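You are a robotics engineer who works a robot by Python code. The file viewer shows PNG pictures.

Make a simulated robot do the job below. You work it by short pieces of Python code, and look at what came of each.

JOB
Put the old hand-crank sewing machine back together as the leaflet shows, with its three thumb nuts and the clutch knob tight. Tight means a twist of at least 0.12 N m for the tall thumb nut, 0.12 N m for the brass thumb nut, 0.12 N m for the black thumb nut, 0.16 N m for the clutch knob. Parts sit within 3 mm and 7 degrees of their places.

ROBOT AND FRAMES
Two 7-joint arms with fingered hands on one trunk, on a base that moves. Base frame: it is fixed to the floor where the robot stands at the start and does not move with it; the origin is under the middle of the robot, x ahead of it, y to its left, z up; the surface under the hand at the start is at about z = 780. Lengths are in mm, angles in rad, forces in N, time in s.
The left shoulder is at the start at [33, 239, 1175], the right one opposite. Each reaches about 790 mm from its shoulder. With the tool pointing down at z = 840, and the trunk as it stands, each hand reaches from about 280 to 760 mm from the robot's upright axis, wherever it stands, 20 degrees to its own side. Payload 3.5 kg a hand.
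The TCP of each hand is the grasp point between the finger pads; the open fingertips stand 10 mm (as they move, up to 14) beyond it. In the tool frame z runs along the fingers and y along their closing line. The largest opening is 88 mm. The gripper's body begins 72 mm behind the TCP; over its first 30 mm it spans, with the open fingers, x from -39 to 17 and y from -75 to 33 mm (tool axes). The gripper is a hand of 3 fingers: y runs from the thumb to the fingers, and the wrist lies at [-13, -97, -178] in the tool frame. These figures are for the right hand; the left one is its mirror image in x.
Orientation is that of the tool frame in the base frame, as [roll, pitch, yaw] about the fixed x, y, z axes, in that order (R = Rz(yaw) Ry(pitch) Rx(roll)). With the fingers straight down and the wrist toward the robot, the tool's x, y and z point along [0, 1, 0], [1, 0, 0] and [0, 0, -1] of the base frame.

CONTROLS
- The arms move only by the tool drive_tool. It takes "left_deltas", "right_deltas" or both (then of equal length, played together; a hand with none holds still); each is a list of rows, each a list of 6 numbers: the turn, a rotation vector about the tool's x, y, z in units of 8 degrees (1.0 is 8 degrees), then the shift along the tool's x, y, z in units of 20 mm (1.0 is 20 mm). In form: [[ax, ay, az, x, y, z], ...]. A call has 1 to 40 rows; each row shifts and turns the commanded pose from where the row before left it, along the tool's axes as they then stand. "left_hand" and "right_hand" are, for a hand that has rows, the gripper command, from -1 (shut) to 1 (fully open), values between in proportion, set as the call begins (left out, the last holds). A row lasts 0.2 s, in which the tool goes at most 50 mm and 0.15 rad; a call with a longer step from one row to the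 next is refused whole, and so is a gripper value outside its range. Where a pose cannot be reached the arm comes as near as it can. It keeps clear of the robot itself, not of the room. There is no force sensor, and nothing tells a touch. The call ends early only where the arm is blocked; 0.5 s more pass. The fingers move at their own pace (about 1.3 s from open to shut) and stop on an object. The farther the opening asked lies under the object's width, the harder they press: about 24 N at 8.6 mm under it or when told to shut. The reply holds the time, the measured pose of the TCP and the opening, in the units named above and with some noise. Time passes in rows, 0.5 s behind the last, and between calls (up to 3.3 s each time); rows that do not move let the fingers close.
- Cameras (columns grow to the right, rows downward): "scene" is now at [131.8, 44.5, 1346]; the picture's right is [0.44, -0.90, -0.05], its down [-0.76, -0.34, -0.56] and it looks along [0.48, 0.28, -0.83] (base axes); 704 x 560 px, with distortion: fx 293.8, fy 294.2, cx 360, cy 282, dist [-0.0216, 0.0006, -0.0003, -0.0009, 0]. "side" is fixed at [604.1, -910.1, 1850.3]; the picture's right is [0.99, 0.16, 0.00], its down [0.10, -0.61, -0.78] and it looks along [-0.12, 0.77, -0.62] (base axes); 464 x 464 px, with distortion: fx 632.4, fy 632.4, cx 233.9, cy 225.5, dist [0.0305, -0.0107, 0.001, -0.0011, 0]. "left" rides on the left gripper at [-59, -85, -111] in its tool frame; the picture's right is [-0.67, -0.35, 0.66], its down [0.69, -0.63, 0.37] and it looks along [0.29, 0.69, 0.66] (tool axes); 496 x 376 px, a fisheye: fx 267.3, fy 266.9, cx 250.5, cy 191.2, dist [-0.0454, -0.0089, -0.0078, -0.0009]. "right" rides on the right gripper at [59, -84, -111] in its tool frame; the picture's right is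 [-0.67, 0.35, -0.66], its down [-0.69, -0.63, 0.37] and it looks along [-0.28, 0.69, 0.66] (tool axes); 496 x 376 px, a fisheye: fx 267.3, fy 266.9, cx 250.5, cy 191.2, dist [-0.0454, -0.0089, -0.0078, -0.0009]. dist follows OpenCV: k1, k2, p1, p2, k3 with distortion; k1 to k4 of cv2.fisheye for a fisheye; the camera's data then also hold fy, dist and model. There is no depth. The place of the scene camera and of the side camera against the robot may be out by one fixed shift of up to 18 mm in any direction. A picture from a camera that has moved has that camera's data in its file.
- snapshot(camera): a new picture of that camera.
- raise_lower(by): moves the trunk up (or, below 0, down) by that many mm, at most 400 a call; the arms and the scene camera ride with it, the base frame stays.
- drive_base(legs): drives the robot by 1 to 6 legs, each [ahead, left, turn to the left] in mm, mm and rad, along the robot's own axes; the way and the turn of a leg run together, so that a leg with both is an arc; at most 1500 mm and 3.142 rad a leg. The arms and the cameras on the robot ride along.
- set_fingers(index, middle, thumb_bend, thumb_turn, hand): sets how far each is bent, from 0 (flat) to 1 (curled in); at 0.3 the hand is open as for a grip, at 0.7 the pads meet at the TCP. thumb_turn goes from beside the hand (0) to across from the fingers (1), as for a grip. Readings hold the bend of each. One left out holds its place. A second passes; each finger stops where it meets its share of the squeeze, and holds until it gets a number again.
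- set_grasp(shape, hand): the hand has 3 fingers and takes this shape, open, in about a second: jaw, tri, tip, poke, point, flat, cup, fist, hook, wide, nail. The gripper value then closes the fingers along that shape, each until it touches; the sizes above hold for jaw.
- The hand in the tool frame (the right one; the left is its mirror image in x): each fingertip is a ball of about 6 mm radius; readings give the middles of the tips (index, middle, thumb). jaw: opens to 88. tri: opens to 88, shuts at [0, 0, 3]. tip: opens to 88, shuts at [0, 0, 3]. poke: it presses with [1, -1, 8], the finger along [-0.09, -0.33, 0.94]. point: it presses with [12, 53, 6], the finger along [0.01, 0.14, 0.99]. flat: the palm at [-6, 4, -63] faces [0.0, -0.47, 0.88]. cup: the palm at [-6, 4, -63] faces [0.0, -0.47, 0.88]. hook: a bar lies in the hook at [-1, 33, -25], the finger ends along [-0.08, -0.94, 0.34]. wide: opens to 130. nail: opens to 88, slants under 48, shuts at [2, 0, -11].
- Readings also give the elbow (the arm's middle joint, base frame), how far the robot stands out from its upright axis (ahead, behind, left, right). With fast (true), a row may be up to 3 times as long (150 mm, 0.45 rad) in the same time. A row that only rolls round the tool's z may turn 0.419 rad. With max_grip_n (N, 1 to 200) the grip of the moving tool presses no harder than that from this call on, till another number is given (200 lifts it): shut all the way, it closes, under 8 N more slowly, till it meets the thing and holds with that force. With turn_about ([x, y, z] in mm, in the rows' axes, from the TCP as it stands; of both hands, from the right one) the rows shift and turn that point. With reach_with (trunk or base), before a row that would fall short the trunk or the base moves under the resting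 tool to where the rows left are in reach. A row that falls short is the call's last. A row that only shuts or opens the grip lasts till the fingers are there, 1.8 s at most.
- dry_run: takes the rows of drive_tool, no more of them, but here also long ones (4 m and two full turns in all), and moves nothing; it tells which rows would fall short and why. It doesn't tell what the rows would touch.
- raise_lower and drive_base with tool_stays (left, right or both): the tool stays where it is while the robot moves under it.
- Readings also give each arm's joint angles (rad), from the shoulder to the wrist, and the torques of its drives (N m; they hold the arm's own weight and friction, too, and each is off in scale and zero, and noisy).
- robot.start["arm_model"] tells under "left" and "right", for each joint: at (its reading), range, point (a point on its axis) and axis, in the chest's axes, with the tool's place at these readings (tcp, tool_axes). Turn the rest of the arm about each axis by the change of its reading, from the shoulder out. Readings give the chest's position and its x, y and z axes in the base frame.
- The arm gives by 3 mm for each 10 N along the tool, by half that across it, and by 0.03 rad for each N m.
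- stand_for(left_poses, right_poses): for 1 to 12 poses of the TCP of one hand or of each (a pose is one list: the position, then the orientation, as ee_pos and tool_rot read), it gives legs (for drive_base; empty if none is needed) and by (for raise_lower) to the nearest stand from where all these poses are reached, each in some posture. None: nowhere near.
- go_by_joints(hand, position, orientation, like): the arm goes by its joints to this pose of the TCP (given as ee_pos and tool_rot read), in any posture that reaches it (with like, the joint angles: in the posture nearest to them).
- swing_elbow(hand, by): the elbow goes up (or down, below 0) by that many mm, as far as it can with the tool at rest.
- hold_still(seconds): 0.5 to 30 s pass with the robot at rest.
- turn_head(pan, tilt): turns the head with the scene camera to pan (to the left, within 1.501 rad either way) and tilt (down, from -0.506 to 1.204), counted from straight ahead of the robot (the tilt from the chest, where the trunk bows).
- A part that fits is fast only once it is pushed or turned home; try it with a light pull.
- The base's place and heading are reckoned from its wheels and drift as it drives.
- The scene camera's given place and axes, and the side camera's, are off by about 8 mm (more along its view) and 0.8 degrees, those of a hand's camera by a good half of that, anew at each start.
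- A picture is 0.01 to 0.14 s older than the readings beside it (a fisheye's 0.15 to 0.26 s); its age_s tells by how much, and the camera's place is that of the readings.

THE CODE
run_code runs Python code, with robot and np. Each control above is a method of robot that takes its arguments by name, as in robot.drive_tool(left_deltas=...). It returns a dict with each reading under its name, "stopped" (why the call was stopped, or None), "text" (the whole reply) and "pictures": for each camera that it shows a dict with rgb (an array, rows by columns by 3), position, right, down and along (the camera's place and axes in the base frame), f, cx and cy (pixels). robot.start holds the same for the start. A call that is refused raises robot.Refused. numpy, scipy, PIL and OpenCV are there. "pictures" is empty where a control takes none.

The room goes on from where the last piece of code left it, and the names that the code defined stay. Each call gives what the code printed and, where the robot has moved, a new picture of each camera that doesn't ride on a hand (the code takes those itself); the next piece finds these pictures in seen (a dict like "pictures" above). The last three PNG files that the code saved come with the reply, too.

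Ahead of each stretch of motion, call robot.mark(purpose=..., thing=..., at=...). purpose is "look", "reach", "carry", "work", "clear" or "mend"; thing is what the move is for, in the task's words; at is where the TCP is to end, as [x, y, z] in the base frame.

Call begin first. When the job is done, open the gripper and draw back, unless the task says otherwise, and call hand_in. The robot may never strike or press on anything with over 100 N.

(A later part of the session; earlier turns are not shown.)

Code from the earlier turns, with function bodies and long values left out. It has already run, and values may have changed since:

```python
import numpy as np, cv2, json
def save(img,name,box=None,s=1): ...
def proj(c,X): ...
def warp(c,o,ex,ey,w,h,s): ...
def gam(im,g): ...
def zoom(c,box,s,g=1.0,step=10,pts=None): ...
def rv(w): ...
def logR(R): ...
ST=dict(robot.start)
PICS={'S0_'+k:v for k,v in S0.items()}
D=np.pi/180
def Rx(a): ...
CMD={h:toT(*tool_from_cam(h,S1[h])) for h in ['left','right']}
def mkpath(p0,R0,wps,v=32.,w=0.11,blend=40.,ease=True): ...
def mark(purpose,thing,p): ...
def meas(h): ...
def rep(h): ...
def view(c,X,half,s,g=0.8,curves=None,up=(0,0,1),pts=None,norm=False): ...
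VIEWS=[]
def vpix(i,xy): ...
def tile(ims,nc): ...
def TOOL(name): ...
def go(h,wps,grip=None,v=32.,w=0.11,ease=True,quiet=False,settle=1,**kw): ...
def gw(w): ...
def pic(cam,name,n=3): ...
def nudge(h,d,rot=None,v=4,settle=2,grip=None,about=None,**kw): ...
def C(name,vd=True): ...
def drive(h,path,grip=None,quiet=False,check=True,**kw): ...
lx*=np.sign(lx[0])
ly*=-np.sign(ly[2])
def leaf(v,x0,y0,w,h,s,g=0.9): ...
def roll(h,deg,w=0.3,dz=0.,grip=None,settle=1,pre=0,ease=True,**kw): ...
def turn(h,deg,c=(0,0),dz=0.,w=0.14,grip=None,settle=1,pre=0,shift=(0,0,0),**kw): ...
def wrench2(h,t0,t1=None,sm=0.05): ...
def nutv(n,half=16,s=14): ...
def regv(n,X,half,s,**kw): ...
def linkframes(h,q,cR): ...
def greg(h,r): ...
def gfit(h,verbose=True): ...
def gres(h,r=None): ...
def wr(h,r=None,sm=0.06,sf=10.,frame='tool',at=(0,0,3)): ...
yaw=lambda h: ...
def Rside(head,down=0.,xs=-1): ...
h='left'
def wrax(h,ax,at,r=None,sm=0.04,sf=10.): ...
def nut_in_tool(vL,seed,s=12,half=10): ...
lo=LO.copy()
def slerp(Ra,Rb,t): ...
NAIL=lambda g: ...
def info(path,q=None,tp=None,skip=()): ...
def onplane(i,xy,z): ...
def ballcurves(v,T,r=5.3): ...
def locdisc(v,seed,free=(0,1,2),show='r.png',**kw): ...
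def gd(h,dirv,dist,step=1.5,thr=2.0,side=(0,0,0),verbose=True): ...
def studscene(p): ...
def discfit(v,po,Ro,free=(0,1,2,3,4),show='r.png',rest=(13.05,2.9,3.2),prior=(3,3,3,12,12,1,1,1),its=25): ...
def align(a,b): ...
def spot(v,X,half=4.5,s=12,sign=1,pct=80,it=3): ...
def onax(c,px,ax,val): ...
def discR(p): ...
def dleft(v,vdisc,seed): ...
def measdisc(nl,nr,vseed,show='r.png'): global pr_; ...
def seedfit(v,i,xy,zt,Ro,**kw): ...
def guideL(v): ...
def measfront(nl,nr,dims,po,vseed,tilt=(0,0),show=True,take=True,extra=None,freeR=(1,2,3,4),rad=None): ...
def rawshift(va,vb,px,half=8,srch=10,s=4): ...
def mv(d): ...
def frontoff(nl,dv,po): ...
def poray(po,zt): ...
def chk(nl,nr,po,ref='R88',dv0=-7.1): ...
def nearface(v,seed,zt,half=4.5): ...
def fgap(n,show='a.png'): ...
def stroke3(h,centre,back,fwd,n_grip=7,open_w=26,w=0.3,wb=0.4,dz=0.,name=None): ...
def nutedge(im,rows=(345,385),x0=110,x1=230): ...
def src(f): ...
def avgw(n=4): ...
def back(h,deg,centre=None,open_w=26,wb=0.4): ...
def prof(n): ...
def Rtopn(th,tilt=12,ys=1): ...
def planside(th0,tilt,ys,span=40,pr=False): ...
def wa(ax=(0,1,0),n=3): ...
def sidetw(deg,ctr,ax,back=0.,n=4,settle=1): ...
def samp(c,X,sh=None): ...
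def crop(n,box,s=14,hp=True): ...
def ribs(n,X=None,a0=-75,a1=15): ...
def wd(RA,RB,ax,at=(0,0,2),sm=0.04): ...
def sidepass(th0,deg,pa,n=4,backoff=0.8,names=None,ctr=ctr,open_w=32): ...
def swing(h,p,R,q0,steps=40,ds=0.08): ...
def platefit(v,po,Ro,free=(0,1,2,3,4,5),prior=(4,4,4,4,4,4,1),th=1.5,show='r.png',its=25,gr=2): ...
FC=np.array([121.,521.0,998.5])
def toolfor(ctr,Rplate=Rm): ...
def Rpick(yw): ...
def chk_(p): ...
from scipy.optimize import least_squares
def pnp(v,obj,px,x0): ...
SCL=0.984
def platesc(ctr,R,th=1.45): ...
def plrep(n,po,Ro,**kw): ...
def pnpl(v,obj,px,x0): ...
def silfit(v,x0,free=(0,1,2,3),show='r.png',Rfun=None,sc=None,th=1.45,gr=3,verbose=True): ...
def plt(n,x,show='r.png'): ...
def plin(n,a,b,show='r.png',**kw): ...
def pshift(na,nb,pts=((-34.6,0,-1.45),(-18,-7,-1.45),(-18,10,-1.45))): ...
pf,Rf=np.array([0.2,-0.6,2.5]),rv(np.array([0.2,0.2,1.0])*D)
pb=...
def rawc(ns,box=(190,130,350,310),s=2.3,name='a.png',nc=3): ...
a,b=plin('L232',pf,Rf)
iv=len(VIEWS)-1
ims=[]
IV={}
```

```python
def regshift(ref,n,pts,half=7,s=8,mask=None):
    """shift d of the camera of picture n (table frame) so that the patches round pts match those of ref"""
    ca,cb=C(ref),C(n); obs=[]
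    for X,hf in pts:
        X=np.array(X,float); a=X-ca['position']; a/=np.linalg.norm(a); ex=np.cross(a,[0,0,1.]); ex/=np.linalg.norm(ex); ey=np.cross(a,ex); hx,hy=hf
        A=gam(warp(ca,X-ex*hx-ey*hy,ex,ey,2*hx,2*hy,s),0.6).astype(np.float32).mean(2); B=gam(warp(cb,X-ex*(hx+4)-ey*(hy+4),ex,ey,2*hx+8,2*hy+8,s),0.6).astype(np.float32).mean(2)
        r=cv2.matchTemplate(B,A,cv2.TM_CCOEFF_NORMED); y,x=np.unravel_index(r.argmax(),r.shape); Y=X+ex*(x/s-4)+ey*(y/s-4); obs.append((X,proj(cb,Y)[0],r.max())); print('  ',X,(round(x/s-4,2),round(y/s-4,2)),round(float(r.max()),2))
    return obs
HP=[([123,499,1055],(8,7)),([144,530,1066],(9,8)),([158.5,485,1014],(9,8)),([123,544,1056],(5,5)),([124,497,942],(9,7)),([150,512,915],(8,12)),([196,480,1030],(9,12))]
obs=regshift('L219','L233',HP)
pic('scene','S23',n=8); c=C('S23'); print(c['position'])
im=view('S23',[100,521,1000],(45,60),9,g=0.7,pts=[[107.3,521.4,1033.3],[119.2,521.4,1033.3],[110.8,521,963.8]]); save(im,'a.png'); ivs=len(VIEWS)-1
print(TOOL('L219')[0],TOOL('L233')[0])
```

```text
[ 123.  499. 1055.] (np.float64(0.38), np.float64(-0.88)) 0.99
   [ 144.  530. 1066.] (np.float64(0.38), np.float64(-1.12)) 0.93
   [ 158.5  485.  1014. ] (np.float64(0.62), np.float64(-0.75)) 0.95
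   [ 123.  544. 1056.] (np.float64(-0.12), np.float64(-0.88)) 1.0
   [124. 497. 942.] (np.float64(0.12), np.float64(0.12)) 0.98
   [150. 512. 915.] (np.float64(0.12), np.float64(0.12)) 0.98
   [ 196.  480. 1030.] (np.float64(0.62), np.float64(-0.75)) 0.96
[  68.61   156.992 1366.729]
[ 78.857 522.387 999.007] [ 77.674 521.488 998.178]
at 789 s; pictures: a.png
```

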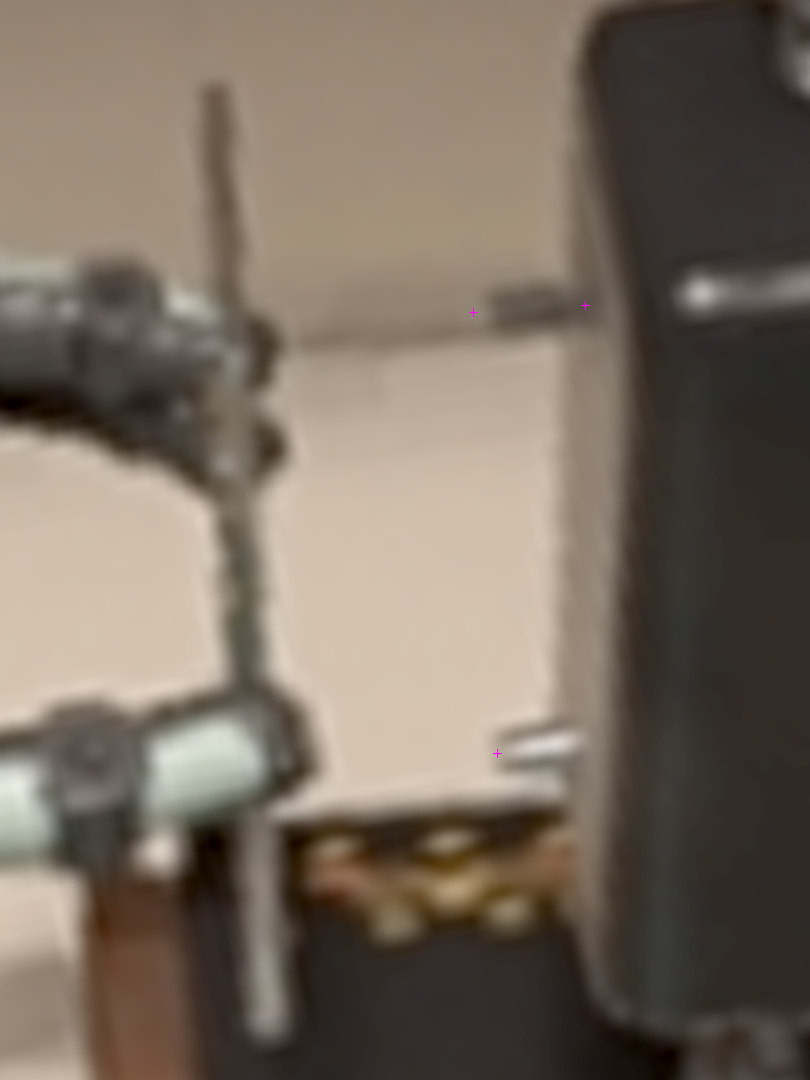

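```python
c=C('S23'); f=lambda xy,v:onax(c,vpix(ivs,xy),1,v).round(1)
print('plate top',f((216,100),543),'bottom',f((268,1025),499.5),'mid',f((240,600),510),'stud tip',f((487,308),521.4),'pin tip',f((500,752),521.2))
# plate in the tool frame
px=[vpix(iv,xy) for xy in [(247,176),(858,190),(527,491)]]
iv0=len(VIEWS); view('L233',FC-[20,0,0],(62,75),6.5,g=0.7); px.append(vpix(iv0,(461,908)))
pt_,Rt_=TOOL('L233'); c=C('L233'); ob=np.array([[-52.8,22,-1.45],[-52.8,-22,-1.45],[-35.1,0,-1.45],[52.8,-22,-1.45]])*[SCL,SCL,1]
def ff(x): return np.r_[(proj(c,(ob@rv(x[3:]).T+x[:3])@Rt_.T+pt_)-np.array(px)).ravel()/0.4,(x[1]+0.6)/0.5,(x[2]-2.7)/0.6,x[3:5]/(1*D)]
s=least_squares(ff,np.r_[pf,logR(Rf)]); pf,Rf=s.x[:3],rv(s.x[3:]); print(pf,s.x[3:]/D,s.fun.round(1))
Rw=Rt_@Rf; Xc=pt_+Rt_@pf; HU=Xc-Rw[:,0]*34.55; HL=Xc+Rw[:,0]*34.55; print('holes',HU,HL,'normal',Rw[:,2])
# stud in L219, moved into the frame of L233
c9=C('L219'); sh=np.array([0.25*0.6,-0.25*0.8,0.85])
for uu in (106,107.3,108.5):
    tip=onax(c9,vpix(IV['L219',0],(143,154)),0,uu); base=onax(c9,vpix(IV['L219',0],(228,128)),0,uu+12); print(uu,tip+sh,base+sh)
```

```text
plate top [  81.6  543.  1046.4] bottom [ 82.2 499.5 943.1] mid [  81.1  510.  1003.4] stud tip [ 108.8  521.4 1033.7] pin tip [111.2 521.2 963.8]
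[ 0.536 -1.607  2.439] [-0.057  0.409 -0.222] [-1.1  0.9 -0.5  0.1  1.2 -0.7  0.2 -1.  -2.  -0.4 -0.1  0.4]
holes [  80.218  520.5   1032.219] [ 80.016 519.255 963.131] normal [ 1.     0.002 -0.003]
106 [ 106.15   519.848 1034.085] [ 118.15   519.812 1034.503]
107.3 [ 107.45   520.628 1033.865] [ 119.45   520.53  1034.305]
108.5 [ 108.65   521.349 1033.663] [ 120.65   521.193 1034.122]
at 789 s; pictures: none, as the robot has not moved
```

```python
p,R=CMD[h]; Q=Rx(1.0*D); R1=Q@R; cen=p+R@pf; p1=cen+[0,0.2,1.5]-R1@pf
print('lower hole moves',Q@np.array([0,0,-34.5])-[0,0,-34.5])
go(h,[(p1+[5,0,0],R1),(p1+[20,0,0],R1)],v=3,w=0.02,settle=2)
pic('left','L234',n=6); pic('scene','S24',n=6); rawc(['L233','L234'],s=3)
obs=regshift('L233','L234',HP)
save(tile([view('L234',FC-[10,0,0],(55,70),5.5,g=0.7),view('S24',[110,521,1000],(35,60),6.4,g=0.7)],2),'b.png'); ivs=len(VIEWS)-1; print(TOOL('L234')[0])
```

```text
lower hole moves [0.    0.602 0.005]
left t 791.0 pos [ 99.599 520.5   999.6  ] err [ 1.102 -1.285 -0.609] rot err deg [-0.028  0.238 -0.106] w 38.3 q [0.368, 0.232, -0.278, 1.841, 1.372, -0.71, 0.986] elb [-194.  172.  900.] chest z 1177.2
   [ 123.  499. 1055.] (np.float64(4.0), np.float64(0.62)) 0.77
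   [ 144.  530. 1066.] (np.float64(0.25), np.float64(0.38)) 0.7
   [ 158.5  485.  1014. ] (np.float64(0.75), np.float64(0.12)) 0.74
   [ 123.  544. 1056.] (np.float64(0.38), np.float64(0.38)) 1.0
   [124. 497. 942.] (np.float64(1.25), np.float64(0.0)) 0.85
   [150. 512. 915.] (np.float64(0.12), np.float64(1.62)) 0.86
   [ 196.  480. 1030.] (np.float64(0.25), np.float64(0.62)) 0.83
[ 98.365 520.281 999.234]
at 791 s; pictures: scene, side, a.png, b.png
```

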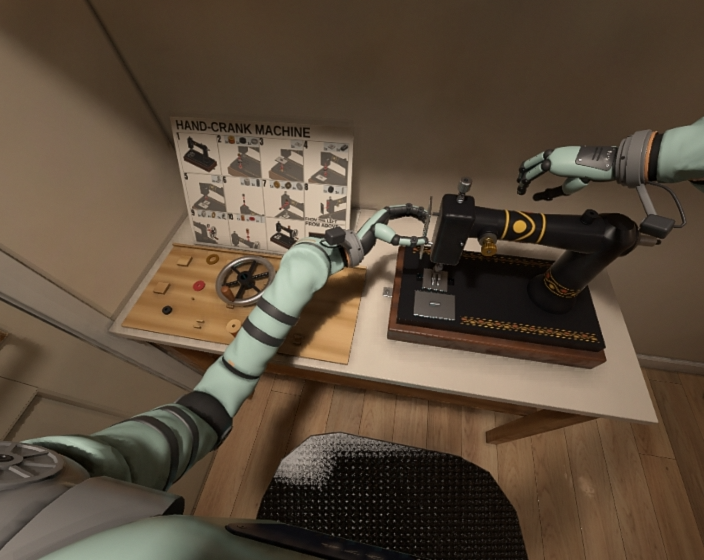

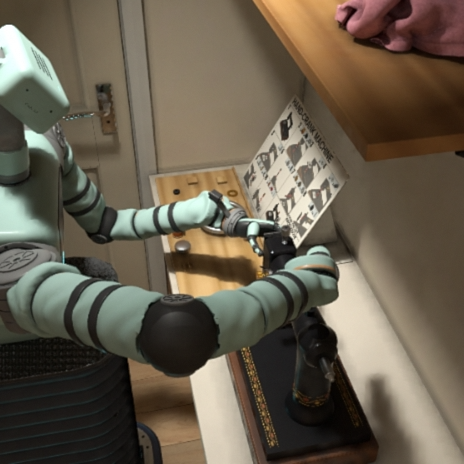

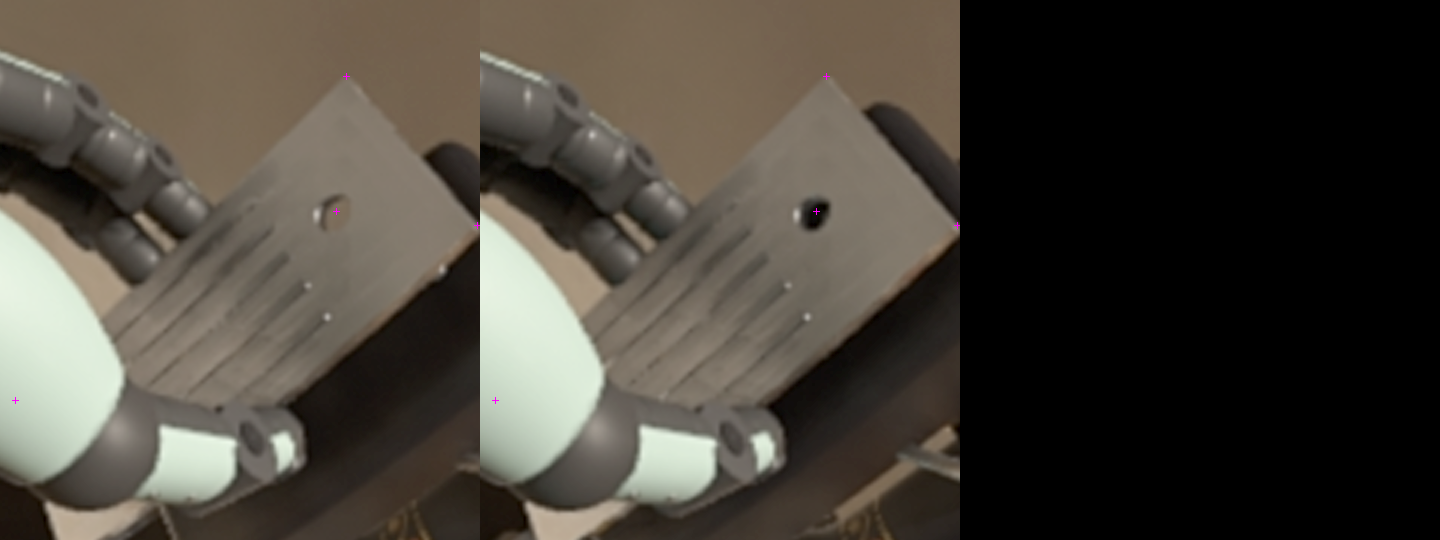

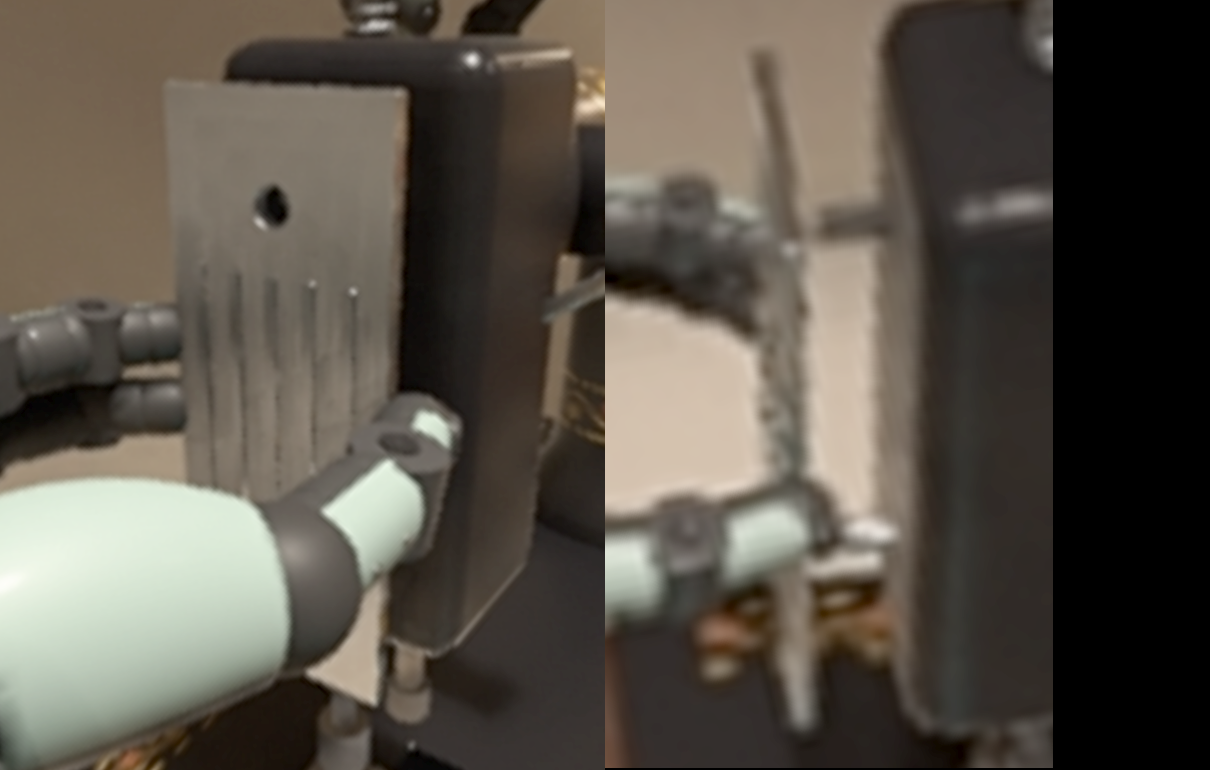

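```python
def holev(n,g=0.7):
    pt_,Rt_=TOOL(n); X=pt_+Rt_@(pf+Rf@np.array([-34.55,0,-1.45])); an=np.linspace(0,2*np.pi,50)
    cu=[(np.c_[-34.55+3.55*np.cos(an),3.55*np.sin(an),z+0*an]@Rf.T+pf)@Rt_.T+pt_ for z in (-1.45,1.45)]
    return view(n,X,9,20,g=g,curves=cu[:1])
nudge(h,[2.5,0.5,0],v=2.5,settle=1,quiet=True); pic('left','L235',n=5); print(wr(h,frame='table'))
nudge(h,[1.6,0,0],v=2.5,settle=1,quiet=True); pic('left','L236',n=5); print(wr(h,frame='table')); rep(h)
pic('scene','S25',n=6)
save(tile([holev(n) for n in ('L234','L235','L236')],3),'a.png'); save(view('S25',[110,521,1000],(30,60),6.4,g=0.7),'b.png')
```

```text
(array([-0. ,  0.5, -1.1]), array([ 0.005, -0.01 ,  0.024]), 0.06)
(array([-0.9, -0.1, -1.1]), array([-0.002,  0.005,  0.018]), 0.06)
left t 792.2 pos [ 103.19  522.68 1001.1 ] err [0.593 0.394 0.891] rot err deg [-0.044  0.356 -0.106] w 38.3 q [0.375, 0.223, -0.281, 1.836, 1.36, -0.709, 0.99] elb [-192.  176.  899.] chest z 1177.2
at 792 s; pictures: scene, side, a.png, b.png
```

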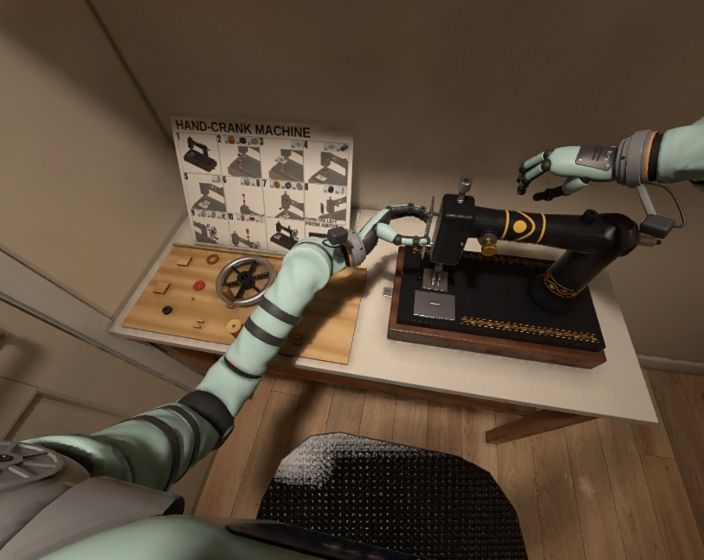

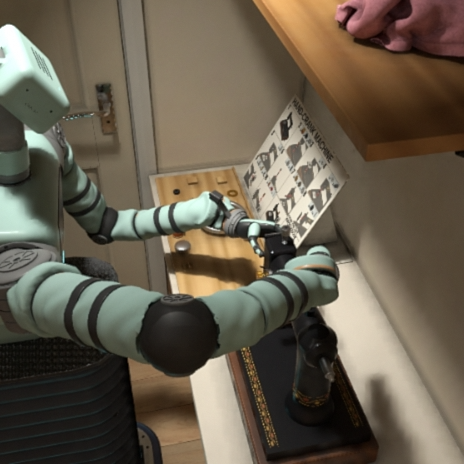

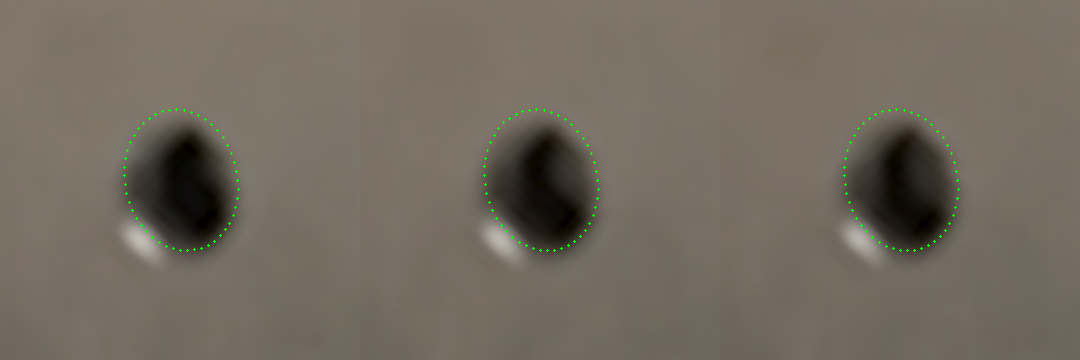

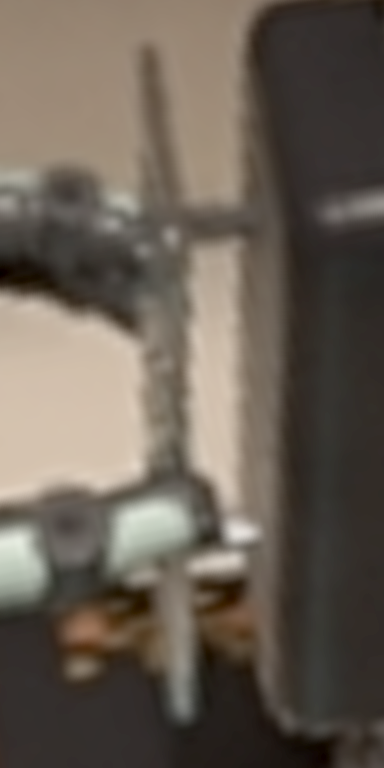

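```python
for k,n in enumerate(('L237','L238','L239')):
    nudge(h,[1.7,0,0],v=2.5,settle=1,quiet=True); pic('left',n,n=4); F=wr(h,frame='table')[0]; print(CMD[h][0].round(1),F,ST['left_fingertips']); pshift('L236',n,pts=((-48,17,-1.45),(-18,-8,-1.45),(-18,-15,-1.45)))
    if F[0]<-2.2: break
save(tile([holev(m) for m in ('L237','L238','L239') if m in PICS],3),'a.png'); pic('scene','S26',n=6); save(view('S26',[110,521,1000],(30,60),6.4,g=0.7),'b.png'); rawc(['L236',n],s=3,name='c.png',nc=2)
```

```text
[ 104.3  522.3 1000.2] [-1.6 -0.6 -1. ] [[-6.6, 24.6, 3.0], [7.6, 25.1, 2.6], [-0.1, -27.8, 2.7]]
L236 L237 [(np.float64(-0.625), np.float64(-0.125), 0.98), (np.float64(0.5), np.float64(-0.75), 0.87), (np.float64(0.25), np.float64(-0.25), 0.76)]
[ 106.   522.3 1000.2] [-1.2 -0.4 -0.5] [[-6.6, 24.6, 3.0], [7.6, 25.1, 2.6], [-0.1, -27.8, 2.7]]
L236 L238 [(np.float64(0.375), np.float64(0.0), 0.96), (np.float64(-0.125), np.float64(0.125), 0.96), (np.float64(0.375), np.float64(-0.375), 0.74)]
[ 107.7  522.3 1000.2] [-0.6 -0.4 -0.7] [[-6.6, 24.6, 3.0], [7.6, 25.1, 2.6], [-0.1, -27.8, 2.7]]
L236 L239 [(np.float64(-0.625), np.float64(-0.25), 0.96), (np.float64(0.875), np.float64(-1.5), 0.84), (np.float64(1.875), np.float64(-2.25), 0.68)]
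at 794 s; pictures: scene, side, a.png, b.png, c.png
```

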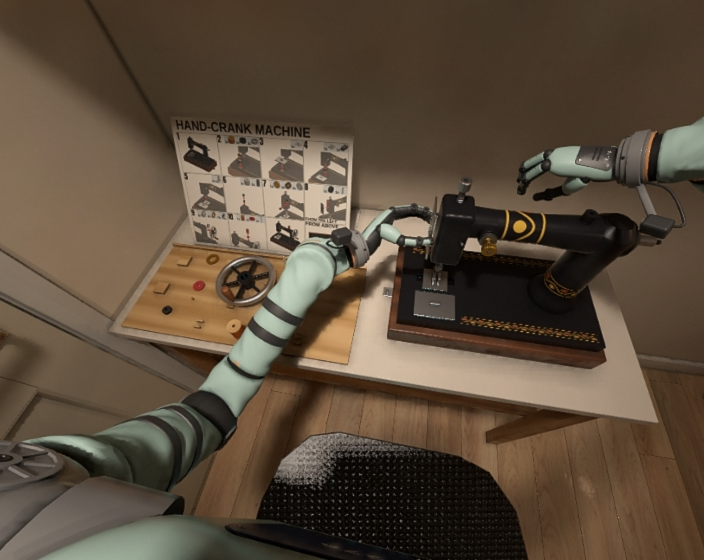

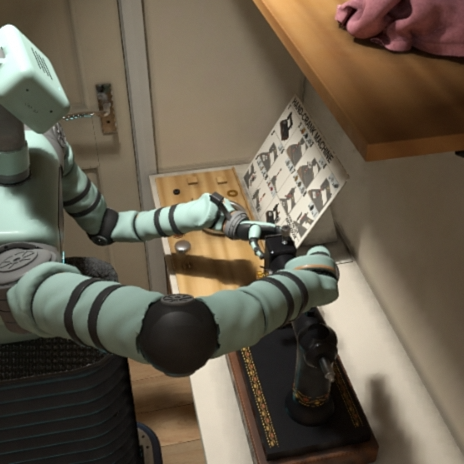

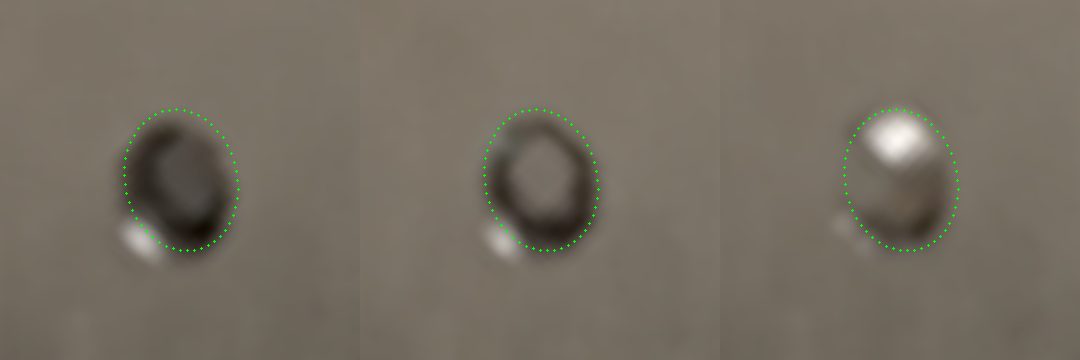

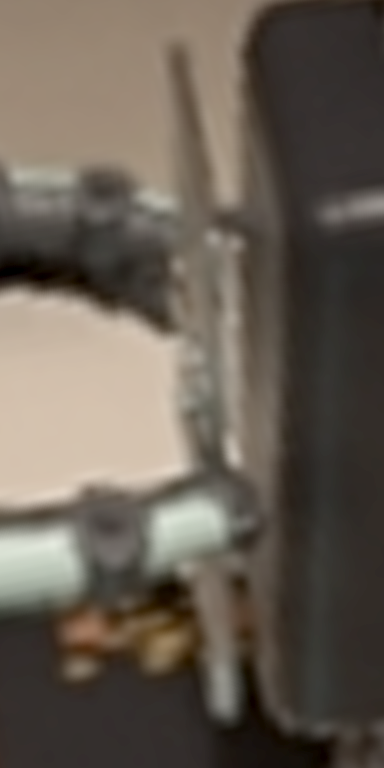

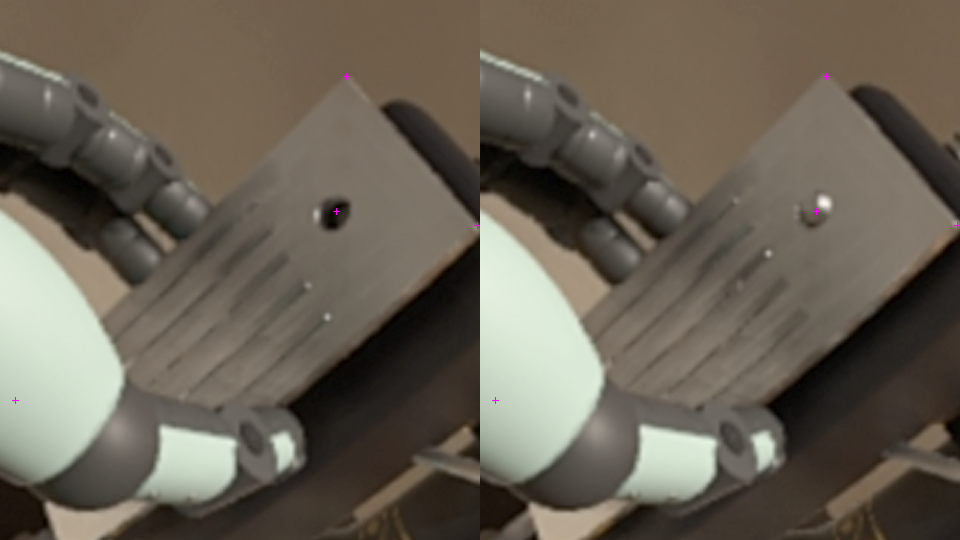

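```python
for k,n in enumerate(('L240','L241','L242','L243')):
    nudge(h,[1.4,0,0],v=2.5,settle=1,quiet=True); pic('left',n,n=4); F=wr(h,frame='table')[0]; print(CMD[h][0].round(1),meas(h)[0].round(1),F,ST['left_fingertips'],ST['left_width']); pshift('L236',n,pts=((-48,17,-1.45),))
    if F[0]<-2.5: break
save(tile([holev(m) for m in ('L240','L241','L242','L243') if m in PICS],3),'a.png'); pic('scene','S27',n=6); save(view('S27',[110,521,1000],(30,60),6.4,g=0.7),'b.png'); rawc(['L236',n],s=3,name='c.png',nc=2,box=(190,130,350,330))
```

```text
[ 109.1  522.3 1000.2] [ 109.7  521.3 1000.1] [-1.4 -0.9 -1.1] [[-6.6, 24.6, 3.0], [7.6, 25.1, 2.6], [-0.1, -27.8, 2.7]] 38.3
L236 L240 [(np.float64(-0.125), np.float64(-0.125), 0.97)]
[ 110.5  522.3 1000.2] [ 110.   521.6 1000.2] [-1.9 -0.7 -1.3] [[-6.6, 24.6, 3.0], [7.6, 25.1, 2.6], [-0.1, -27.8, 2.7]] 38.3
L236 L241 [(np.float64(-0.5), np.float64(0.125), 0.95)]
[ 111.9  522.3 1000.2] [ 110.3  521.6 1000.3] [-4.8  0.6 -1.2] [[-6.6, 24.6, 3.0], [7.6, 25.1, 2.6], [-0.1, -27.8, 2.7]] 38.0
L236 L242 [(np.float64(-0.5), np.float64(0.375), 0.93)]
at 796 s; pictures: scene, side, a.png, b.png, c.png
```

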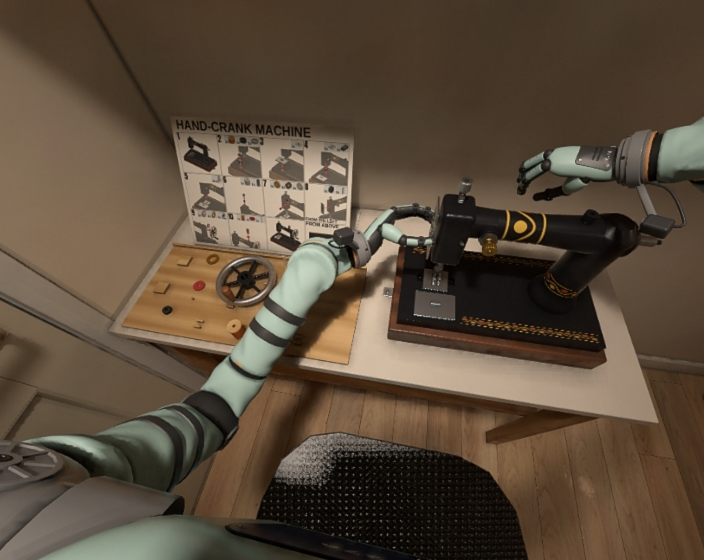

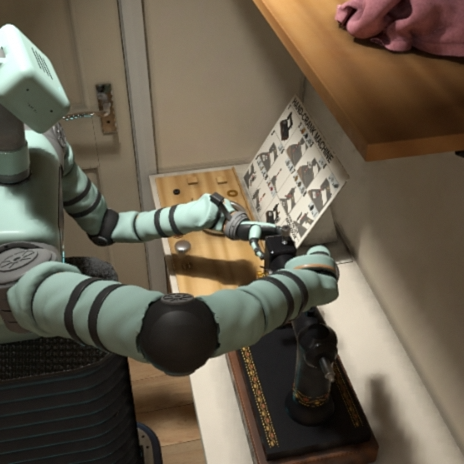

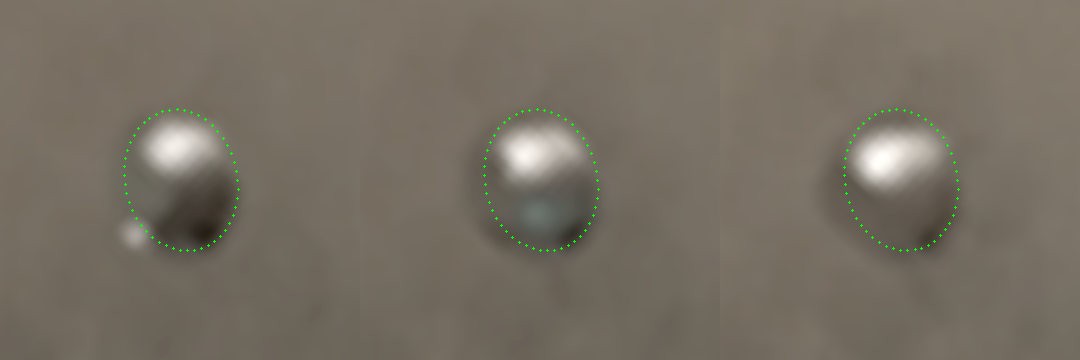

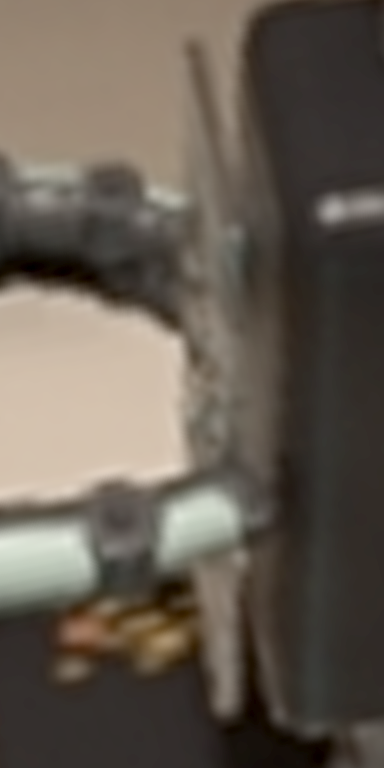

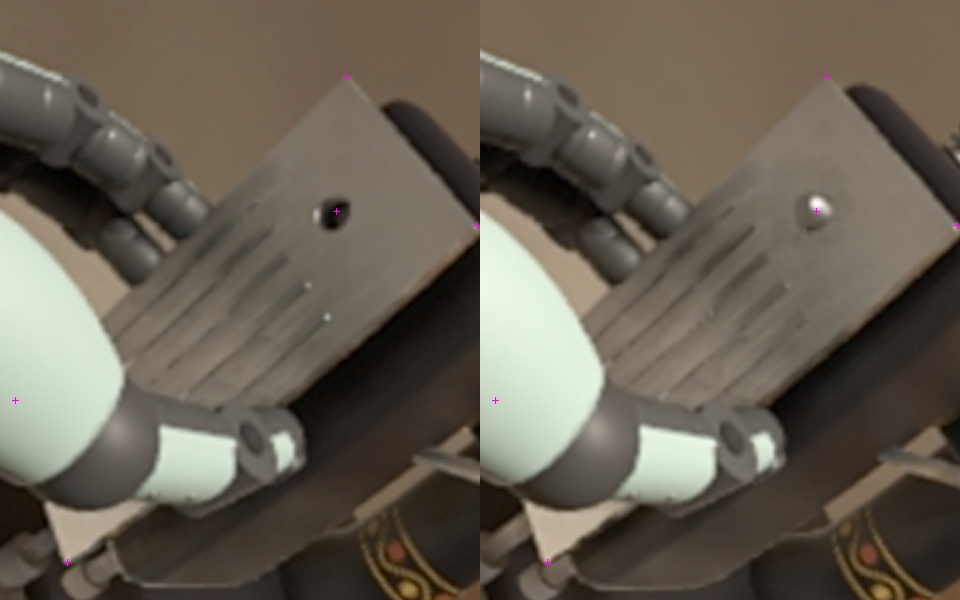

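```python
p,R=CMD[h]
drive(h,[(p+[-0.8,0,0],R)]*3,grip=gw(54),quiet=True); pic('left','L244',n=2)
mark('work','face plate',p+[-5,0,0])
drive(h,[(p+[-5,0,0],R),(p+[-12,0,0],R),(p+[-15,0,0],R)],quiet=True); pic('left','L245',n=2); pic('scene','S28',n=4)
drive(h,[(p+[-15,0,-1],R)]*5,grip=gw(16),quiet=True); print(ST['left_fingertips'],ST['left_width']); pic('left','L246',n=2)
save(tile([view(n,FC-[3,0,0],(45,66),4,g=0.7) for n in ('L244','L245','L246')],3),'a.png'); save(view('S28',[110,521,1000],(30,60),6.4,g=0.7),'b.png')
```

```text
[[-6.6, 11.2, 2.3], [7.2, 12.0, 2.9], [-1.4, -10.1, 0.9]] 16.2
at 800 s; pictures: scene, side, a.png, b.png
```

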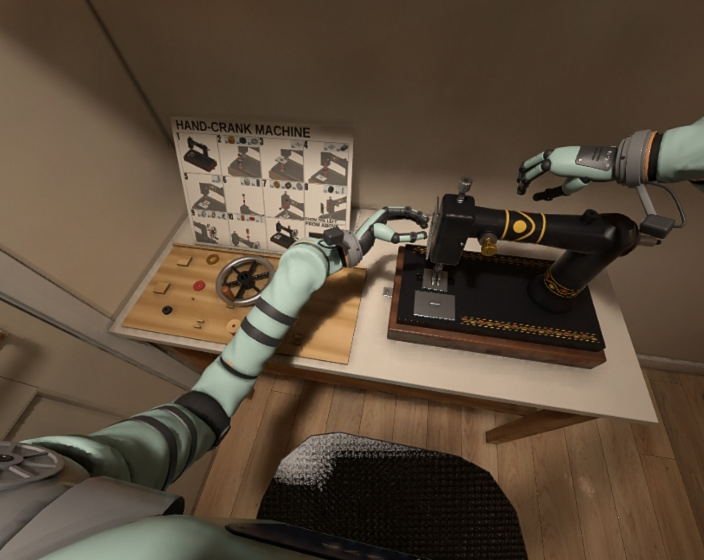

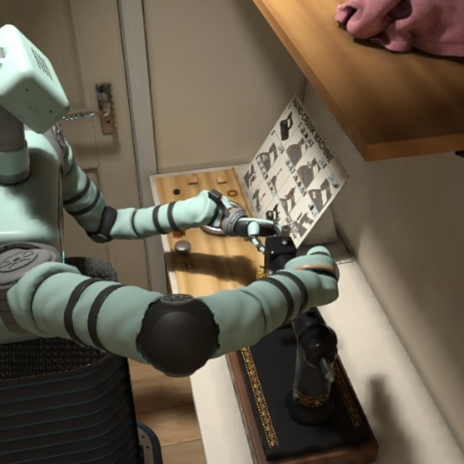

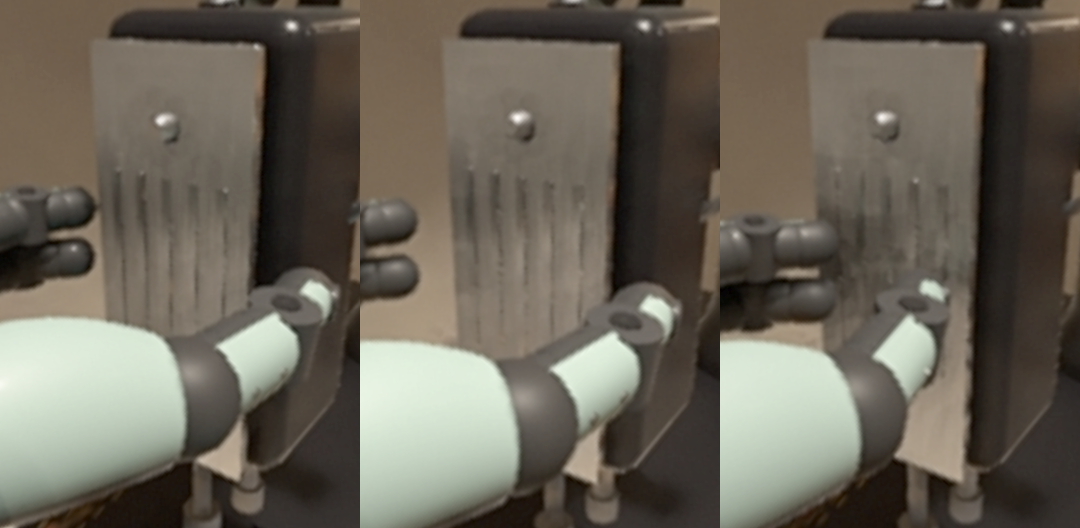

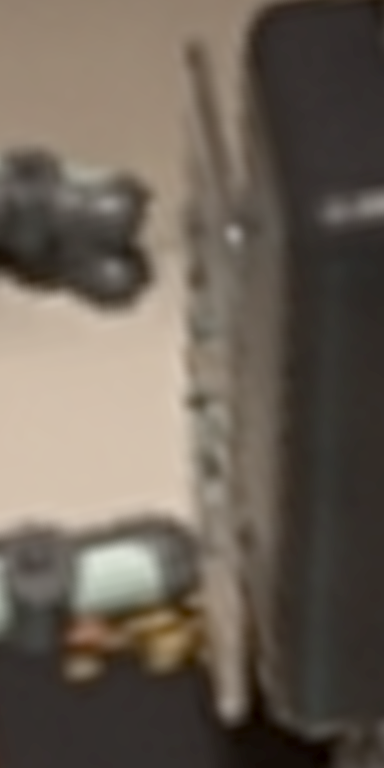

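```python
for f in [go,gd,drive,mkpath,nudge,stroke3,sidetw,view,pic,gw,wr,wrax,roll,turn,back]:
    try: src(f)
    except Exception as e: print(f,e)
print(CMD['left']); rep('left') if 'rep' in globals() else None
```

```text
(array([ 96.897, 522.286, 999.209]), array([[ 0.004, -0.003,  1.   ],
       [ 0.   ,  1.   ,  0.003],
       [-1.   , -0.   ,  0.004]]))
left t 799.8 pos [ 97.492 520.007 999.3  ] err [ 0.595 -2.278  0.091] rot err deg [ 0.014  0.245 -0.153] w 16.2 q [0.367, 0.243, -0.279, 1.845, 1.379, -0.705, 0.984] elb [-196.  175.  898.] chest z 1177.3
at 800 s; pictures: none, as the robot has not moved
```

```python
pic('scene','S29'); pic('left','L247'); pic('right','R130')
import inspect
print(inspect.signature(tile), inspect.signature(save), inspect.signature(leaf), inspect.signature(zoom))
a=view('S29',[110,521,1000],(30,60),6.4)
b=view('L247',[112,521,1000],(45,60),6.4)
save(tile([a,b]),'a.png') if True else None
save(C('S29')['rgb'],'b.png')
print(ST['left_fingertips'], wr('left',frame='table'))
```

```text
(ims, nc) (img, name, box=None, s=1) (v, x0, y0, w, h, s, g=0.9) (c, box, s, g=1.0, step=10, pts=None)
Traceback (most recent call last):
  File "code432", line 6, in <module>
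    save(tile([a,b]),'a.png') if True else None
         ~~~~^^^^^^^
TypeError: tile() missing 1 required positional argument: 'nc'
at 800 s; pictures: none, as the robot has not moved
```

```python
save(tile([a,b],2),'a.png')
save(C('S29')['rgb'],'b.png')
print(ST['left_fingertips'], wr('left',frame='table'))
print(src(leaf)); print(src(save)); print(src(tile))
```

```text
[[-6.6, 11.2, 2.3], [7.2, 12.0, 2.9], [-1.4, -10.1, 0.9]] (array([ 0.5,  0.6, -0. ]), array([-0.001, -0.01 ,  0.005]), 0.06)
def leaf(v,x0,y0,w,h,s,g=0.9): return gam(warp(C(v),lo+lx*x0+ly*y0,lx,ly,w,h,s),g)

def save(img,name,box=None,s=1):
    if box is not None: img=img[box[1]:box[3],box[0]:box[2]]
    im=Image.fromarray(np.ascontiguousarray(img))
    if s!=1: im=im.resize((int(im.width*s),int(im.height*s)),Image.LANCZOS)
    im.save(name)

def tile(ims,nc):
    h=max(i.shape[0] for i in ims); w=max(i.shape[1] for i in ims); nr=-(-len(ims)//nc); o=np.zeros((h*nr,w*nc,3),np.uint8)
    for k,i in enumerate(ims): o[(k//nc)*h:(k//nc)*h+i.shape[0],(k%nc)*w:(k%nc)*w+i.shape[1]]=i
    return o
at 800 s; pictures: a.png, b.png
```

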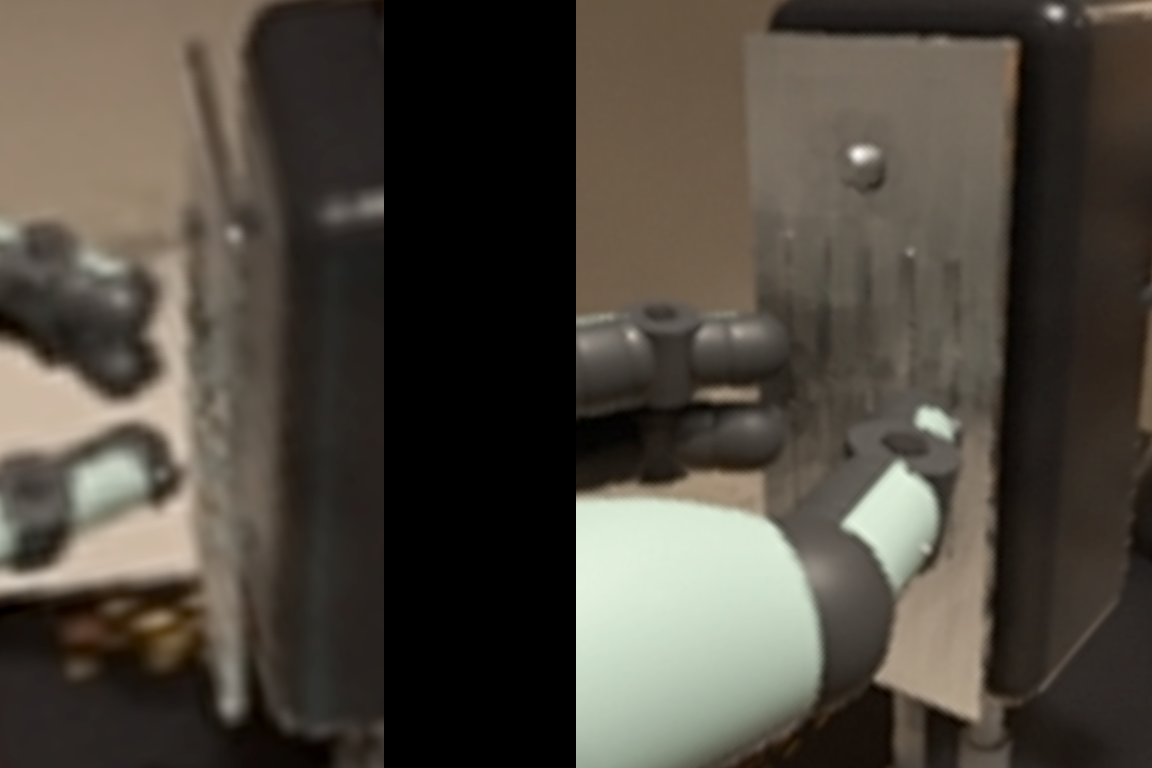

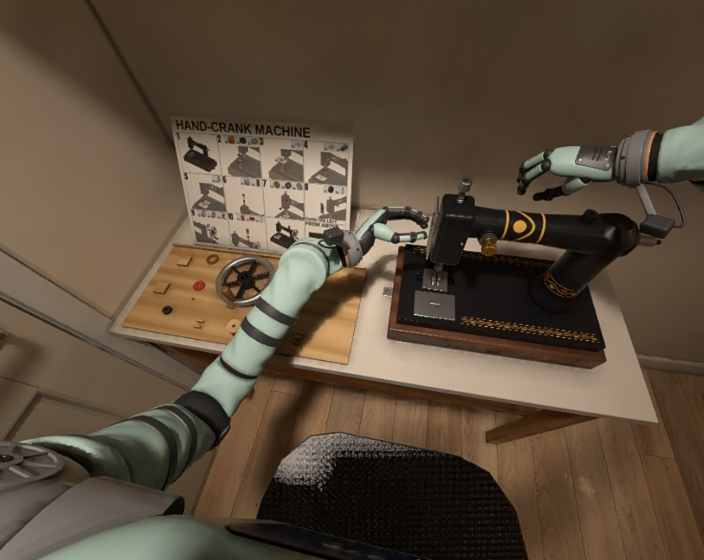

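```python
h='left'
mark('work','face plate',[107,522.3,999.2])
p,R=CMD[h]
go(h,[([104.0,522.3,999.2],R)],v=2.5,ease=False,settle=0)
print(wr(h,frame='table',sm=0.03), ST['left_fingertips'])
gd(h,[1,0,0],6,step=1.5,thr=6)
pic('scene','S30'); pic('left','L248')
a=view('S30',[110,521,1000],(30,60),6.4)
b=view('L248',[112,521,1000],(45,60),6.4)
save(tile([a,b],2),'a.png')
```

```text
left t 800.8 pos [105.357 521.336 998.3  ] err [ 1.357 -0.964 -0.9  ] rot err deg [ 0.018  0.361 -0.21 ] w 16.4 q [0.377, 0.225, -0.29, 1.831, 1.356, -0.698, 0.988] elb [-190.  175.  896.] chest z 1177.4
(array([-1.2, -0.1, -0.1]), array([-0.003, -0.008,  0.078]), 0.051) [[-6.5, 13.9, 2.5], [7.1, 13.6, 2.3], [-0.2, -15.1, 2.9]]
  s 1.5 cmd [105.5 522.3 999.2] err [-0.5 -0.1 -0.4] F [-0.4  0.2  0. ] [-6.5, 13.9, 2.5] [-0.2, -15.1, 2.9]
  s 3.0 cmd [107.  522.3 999.2] err [-1.1 -1.   0.3] F [-3.1 -0.8 -0.2] [-6.5, 13.9, 2.5] [-0.2, -15.1, 2.9]
  s 4.5 cmd [108.5 522.3 999.2] err [-2.5 -0.9  0.4] F [-5.  -0.  -0.5] [-6.5, 13.9, 2.5] [-0.2, -15.1, 2.9]
  s 6.0 cmd [110.  522.3 999.2] err [-3.9 -1.3  0.4] F [-6.   3.9 -1.2] [-6.5, 13.9, 2.5] [-0.2, -15.1, 2.9]
at 803 s; pictures: scene, side, a.png
```

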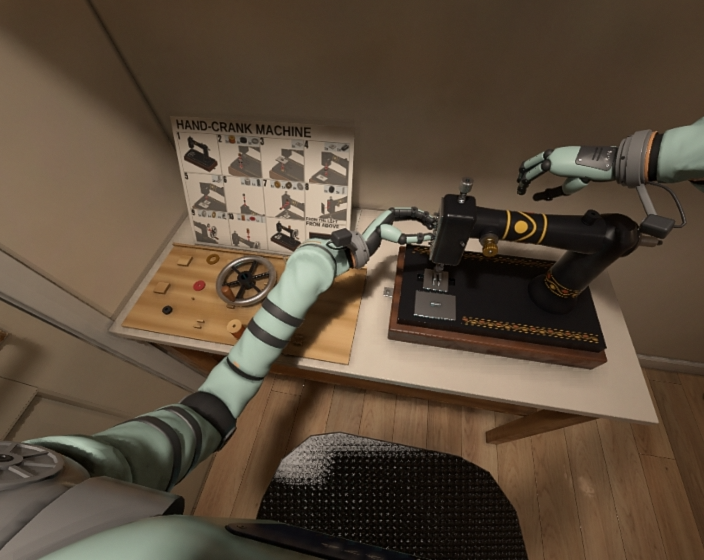

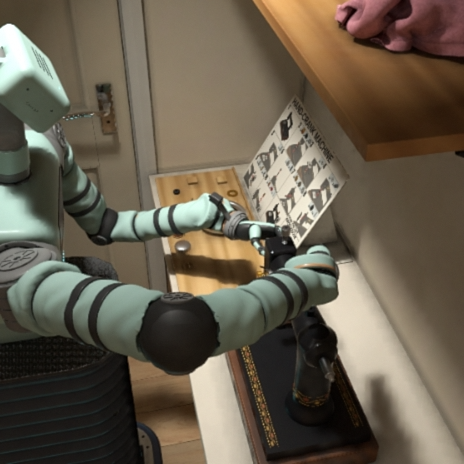

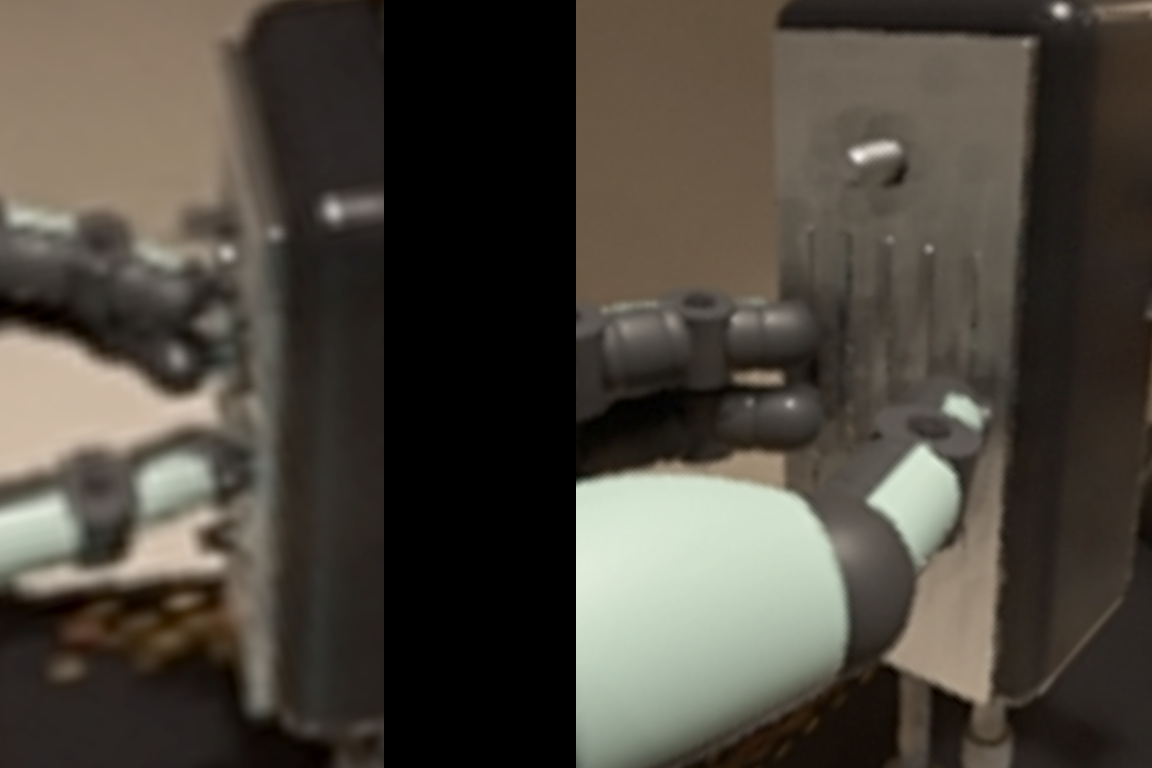

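```python
print(lo,lx,ly)
print([k for k in PICS][-60:])
im=leaf('L35',0,0,430,310,2.6)
save(im,'a.png')
b=view('S30',[-436.6,377.9,792],(40,40),8,pts=[[-436.6,377.9,796]])
save(b,'b.png')
```

```text
[-478.  738. 1030.] [ 1.     0.005 -0.   ] [ 0.002 -0.507 -0.862]
['L200', 'L201', 'L202', 'L203', 'L204', 'L205', 'L206', 'L207', 'L208', 'L209', 'L210', 'L211', 'L212', 'L213', 'L214', 'L215', 'L216', 'L217', 'L218', 'L219', 'S21', 'S22', 'R129', 'L220', 'L221', 'L222', 'L223', 'L224', 'L225', 'L226', 'L227', 'L228', 'L229', 'L230', 'L231', 'L232', 'L233', 'S23', 'L234', 'S24', 'L235', 'L236', 'S25', 'L237', 'L238', 'L239', 'S26', 'L240', 'L241', 'L242', 'S27', 'L244', 'L245', 'S28', 'L246', 'S29', 'L247', 'R130', 'S30', 'L248']
at 803 s; pictures: a.png, b.png
```

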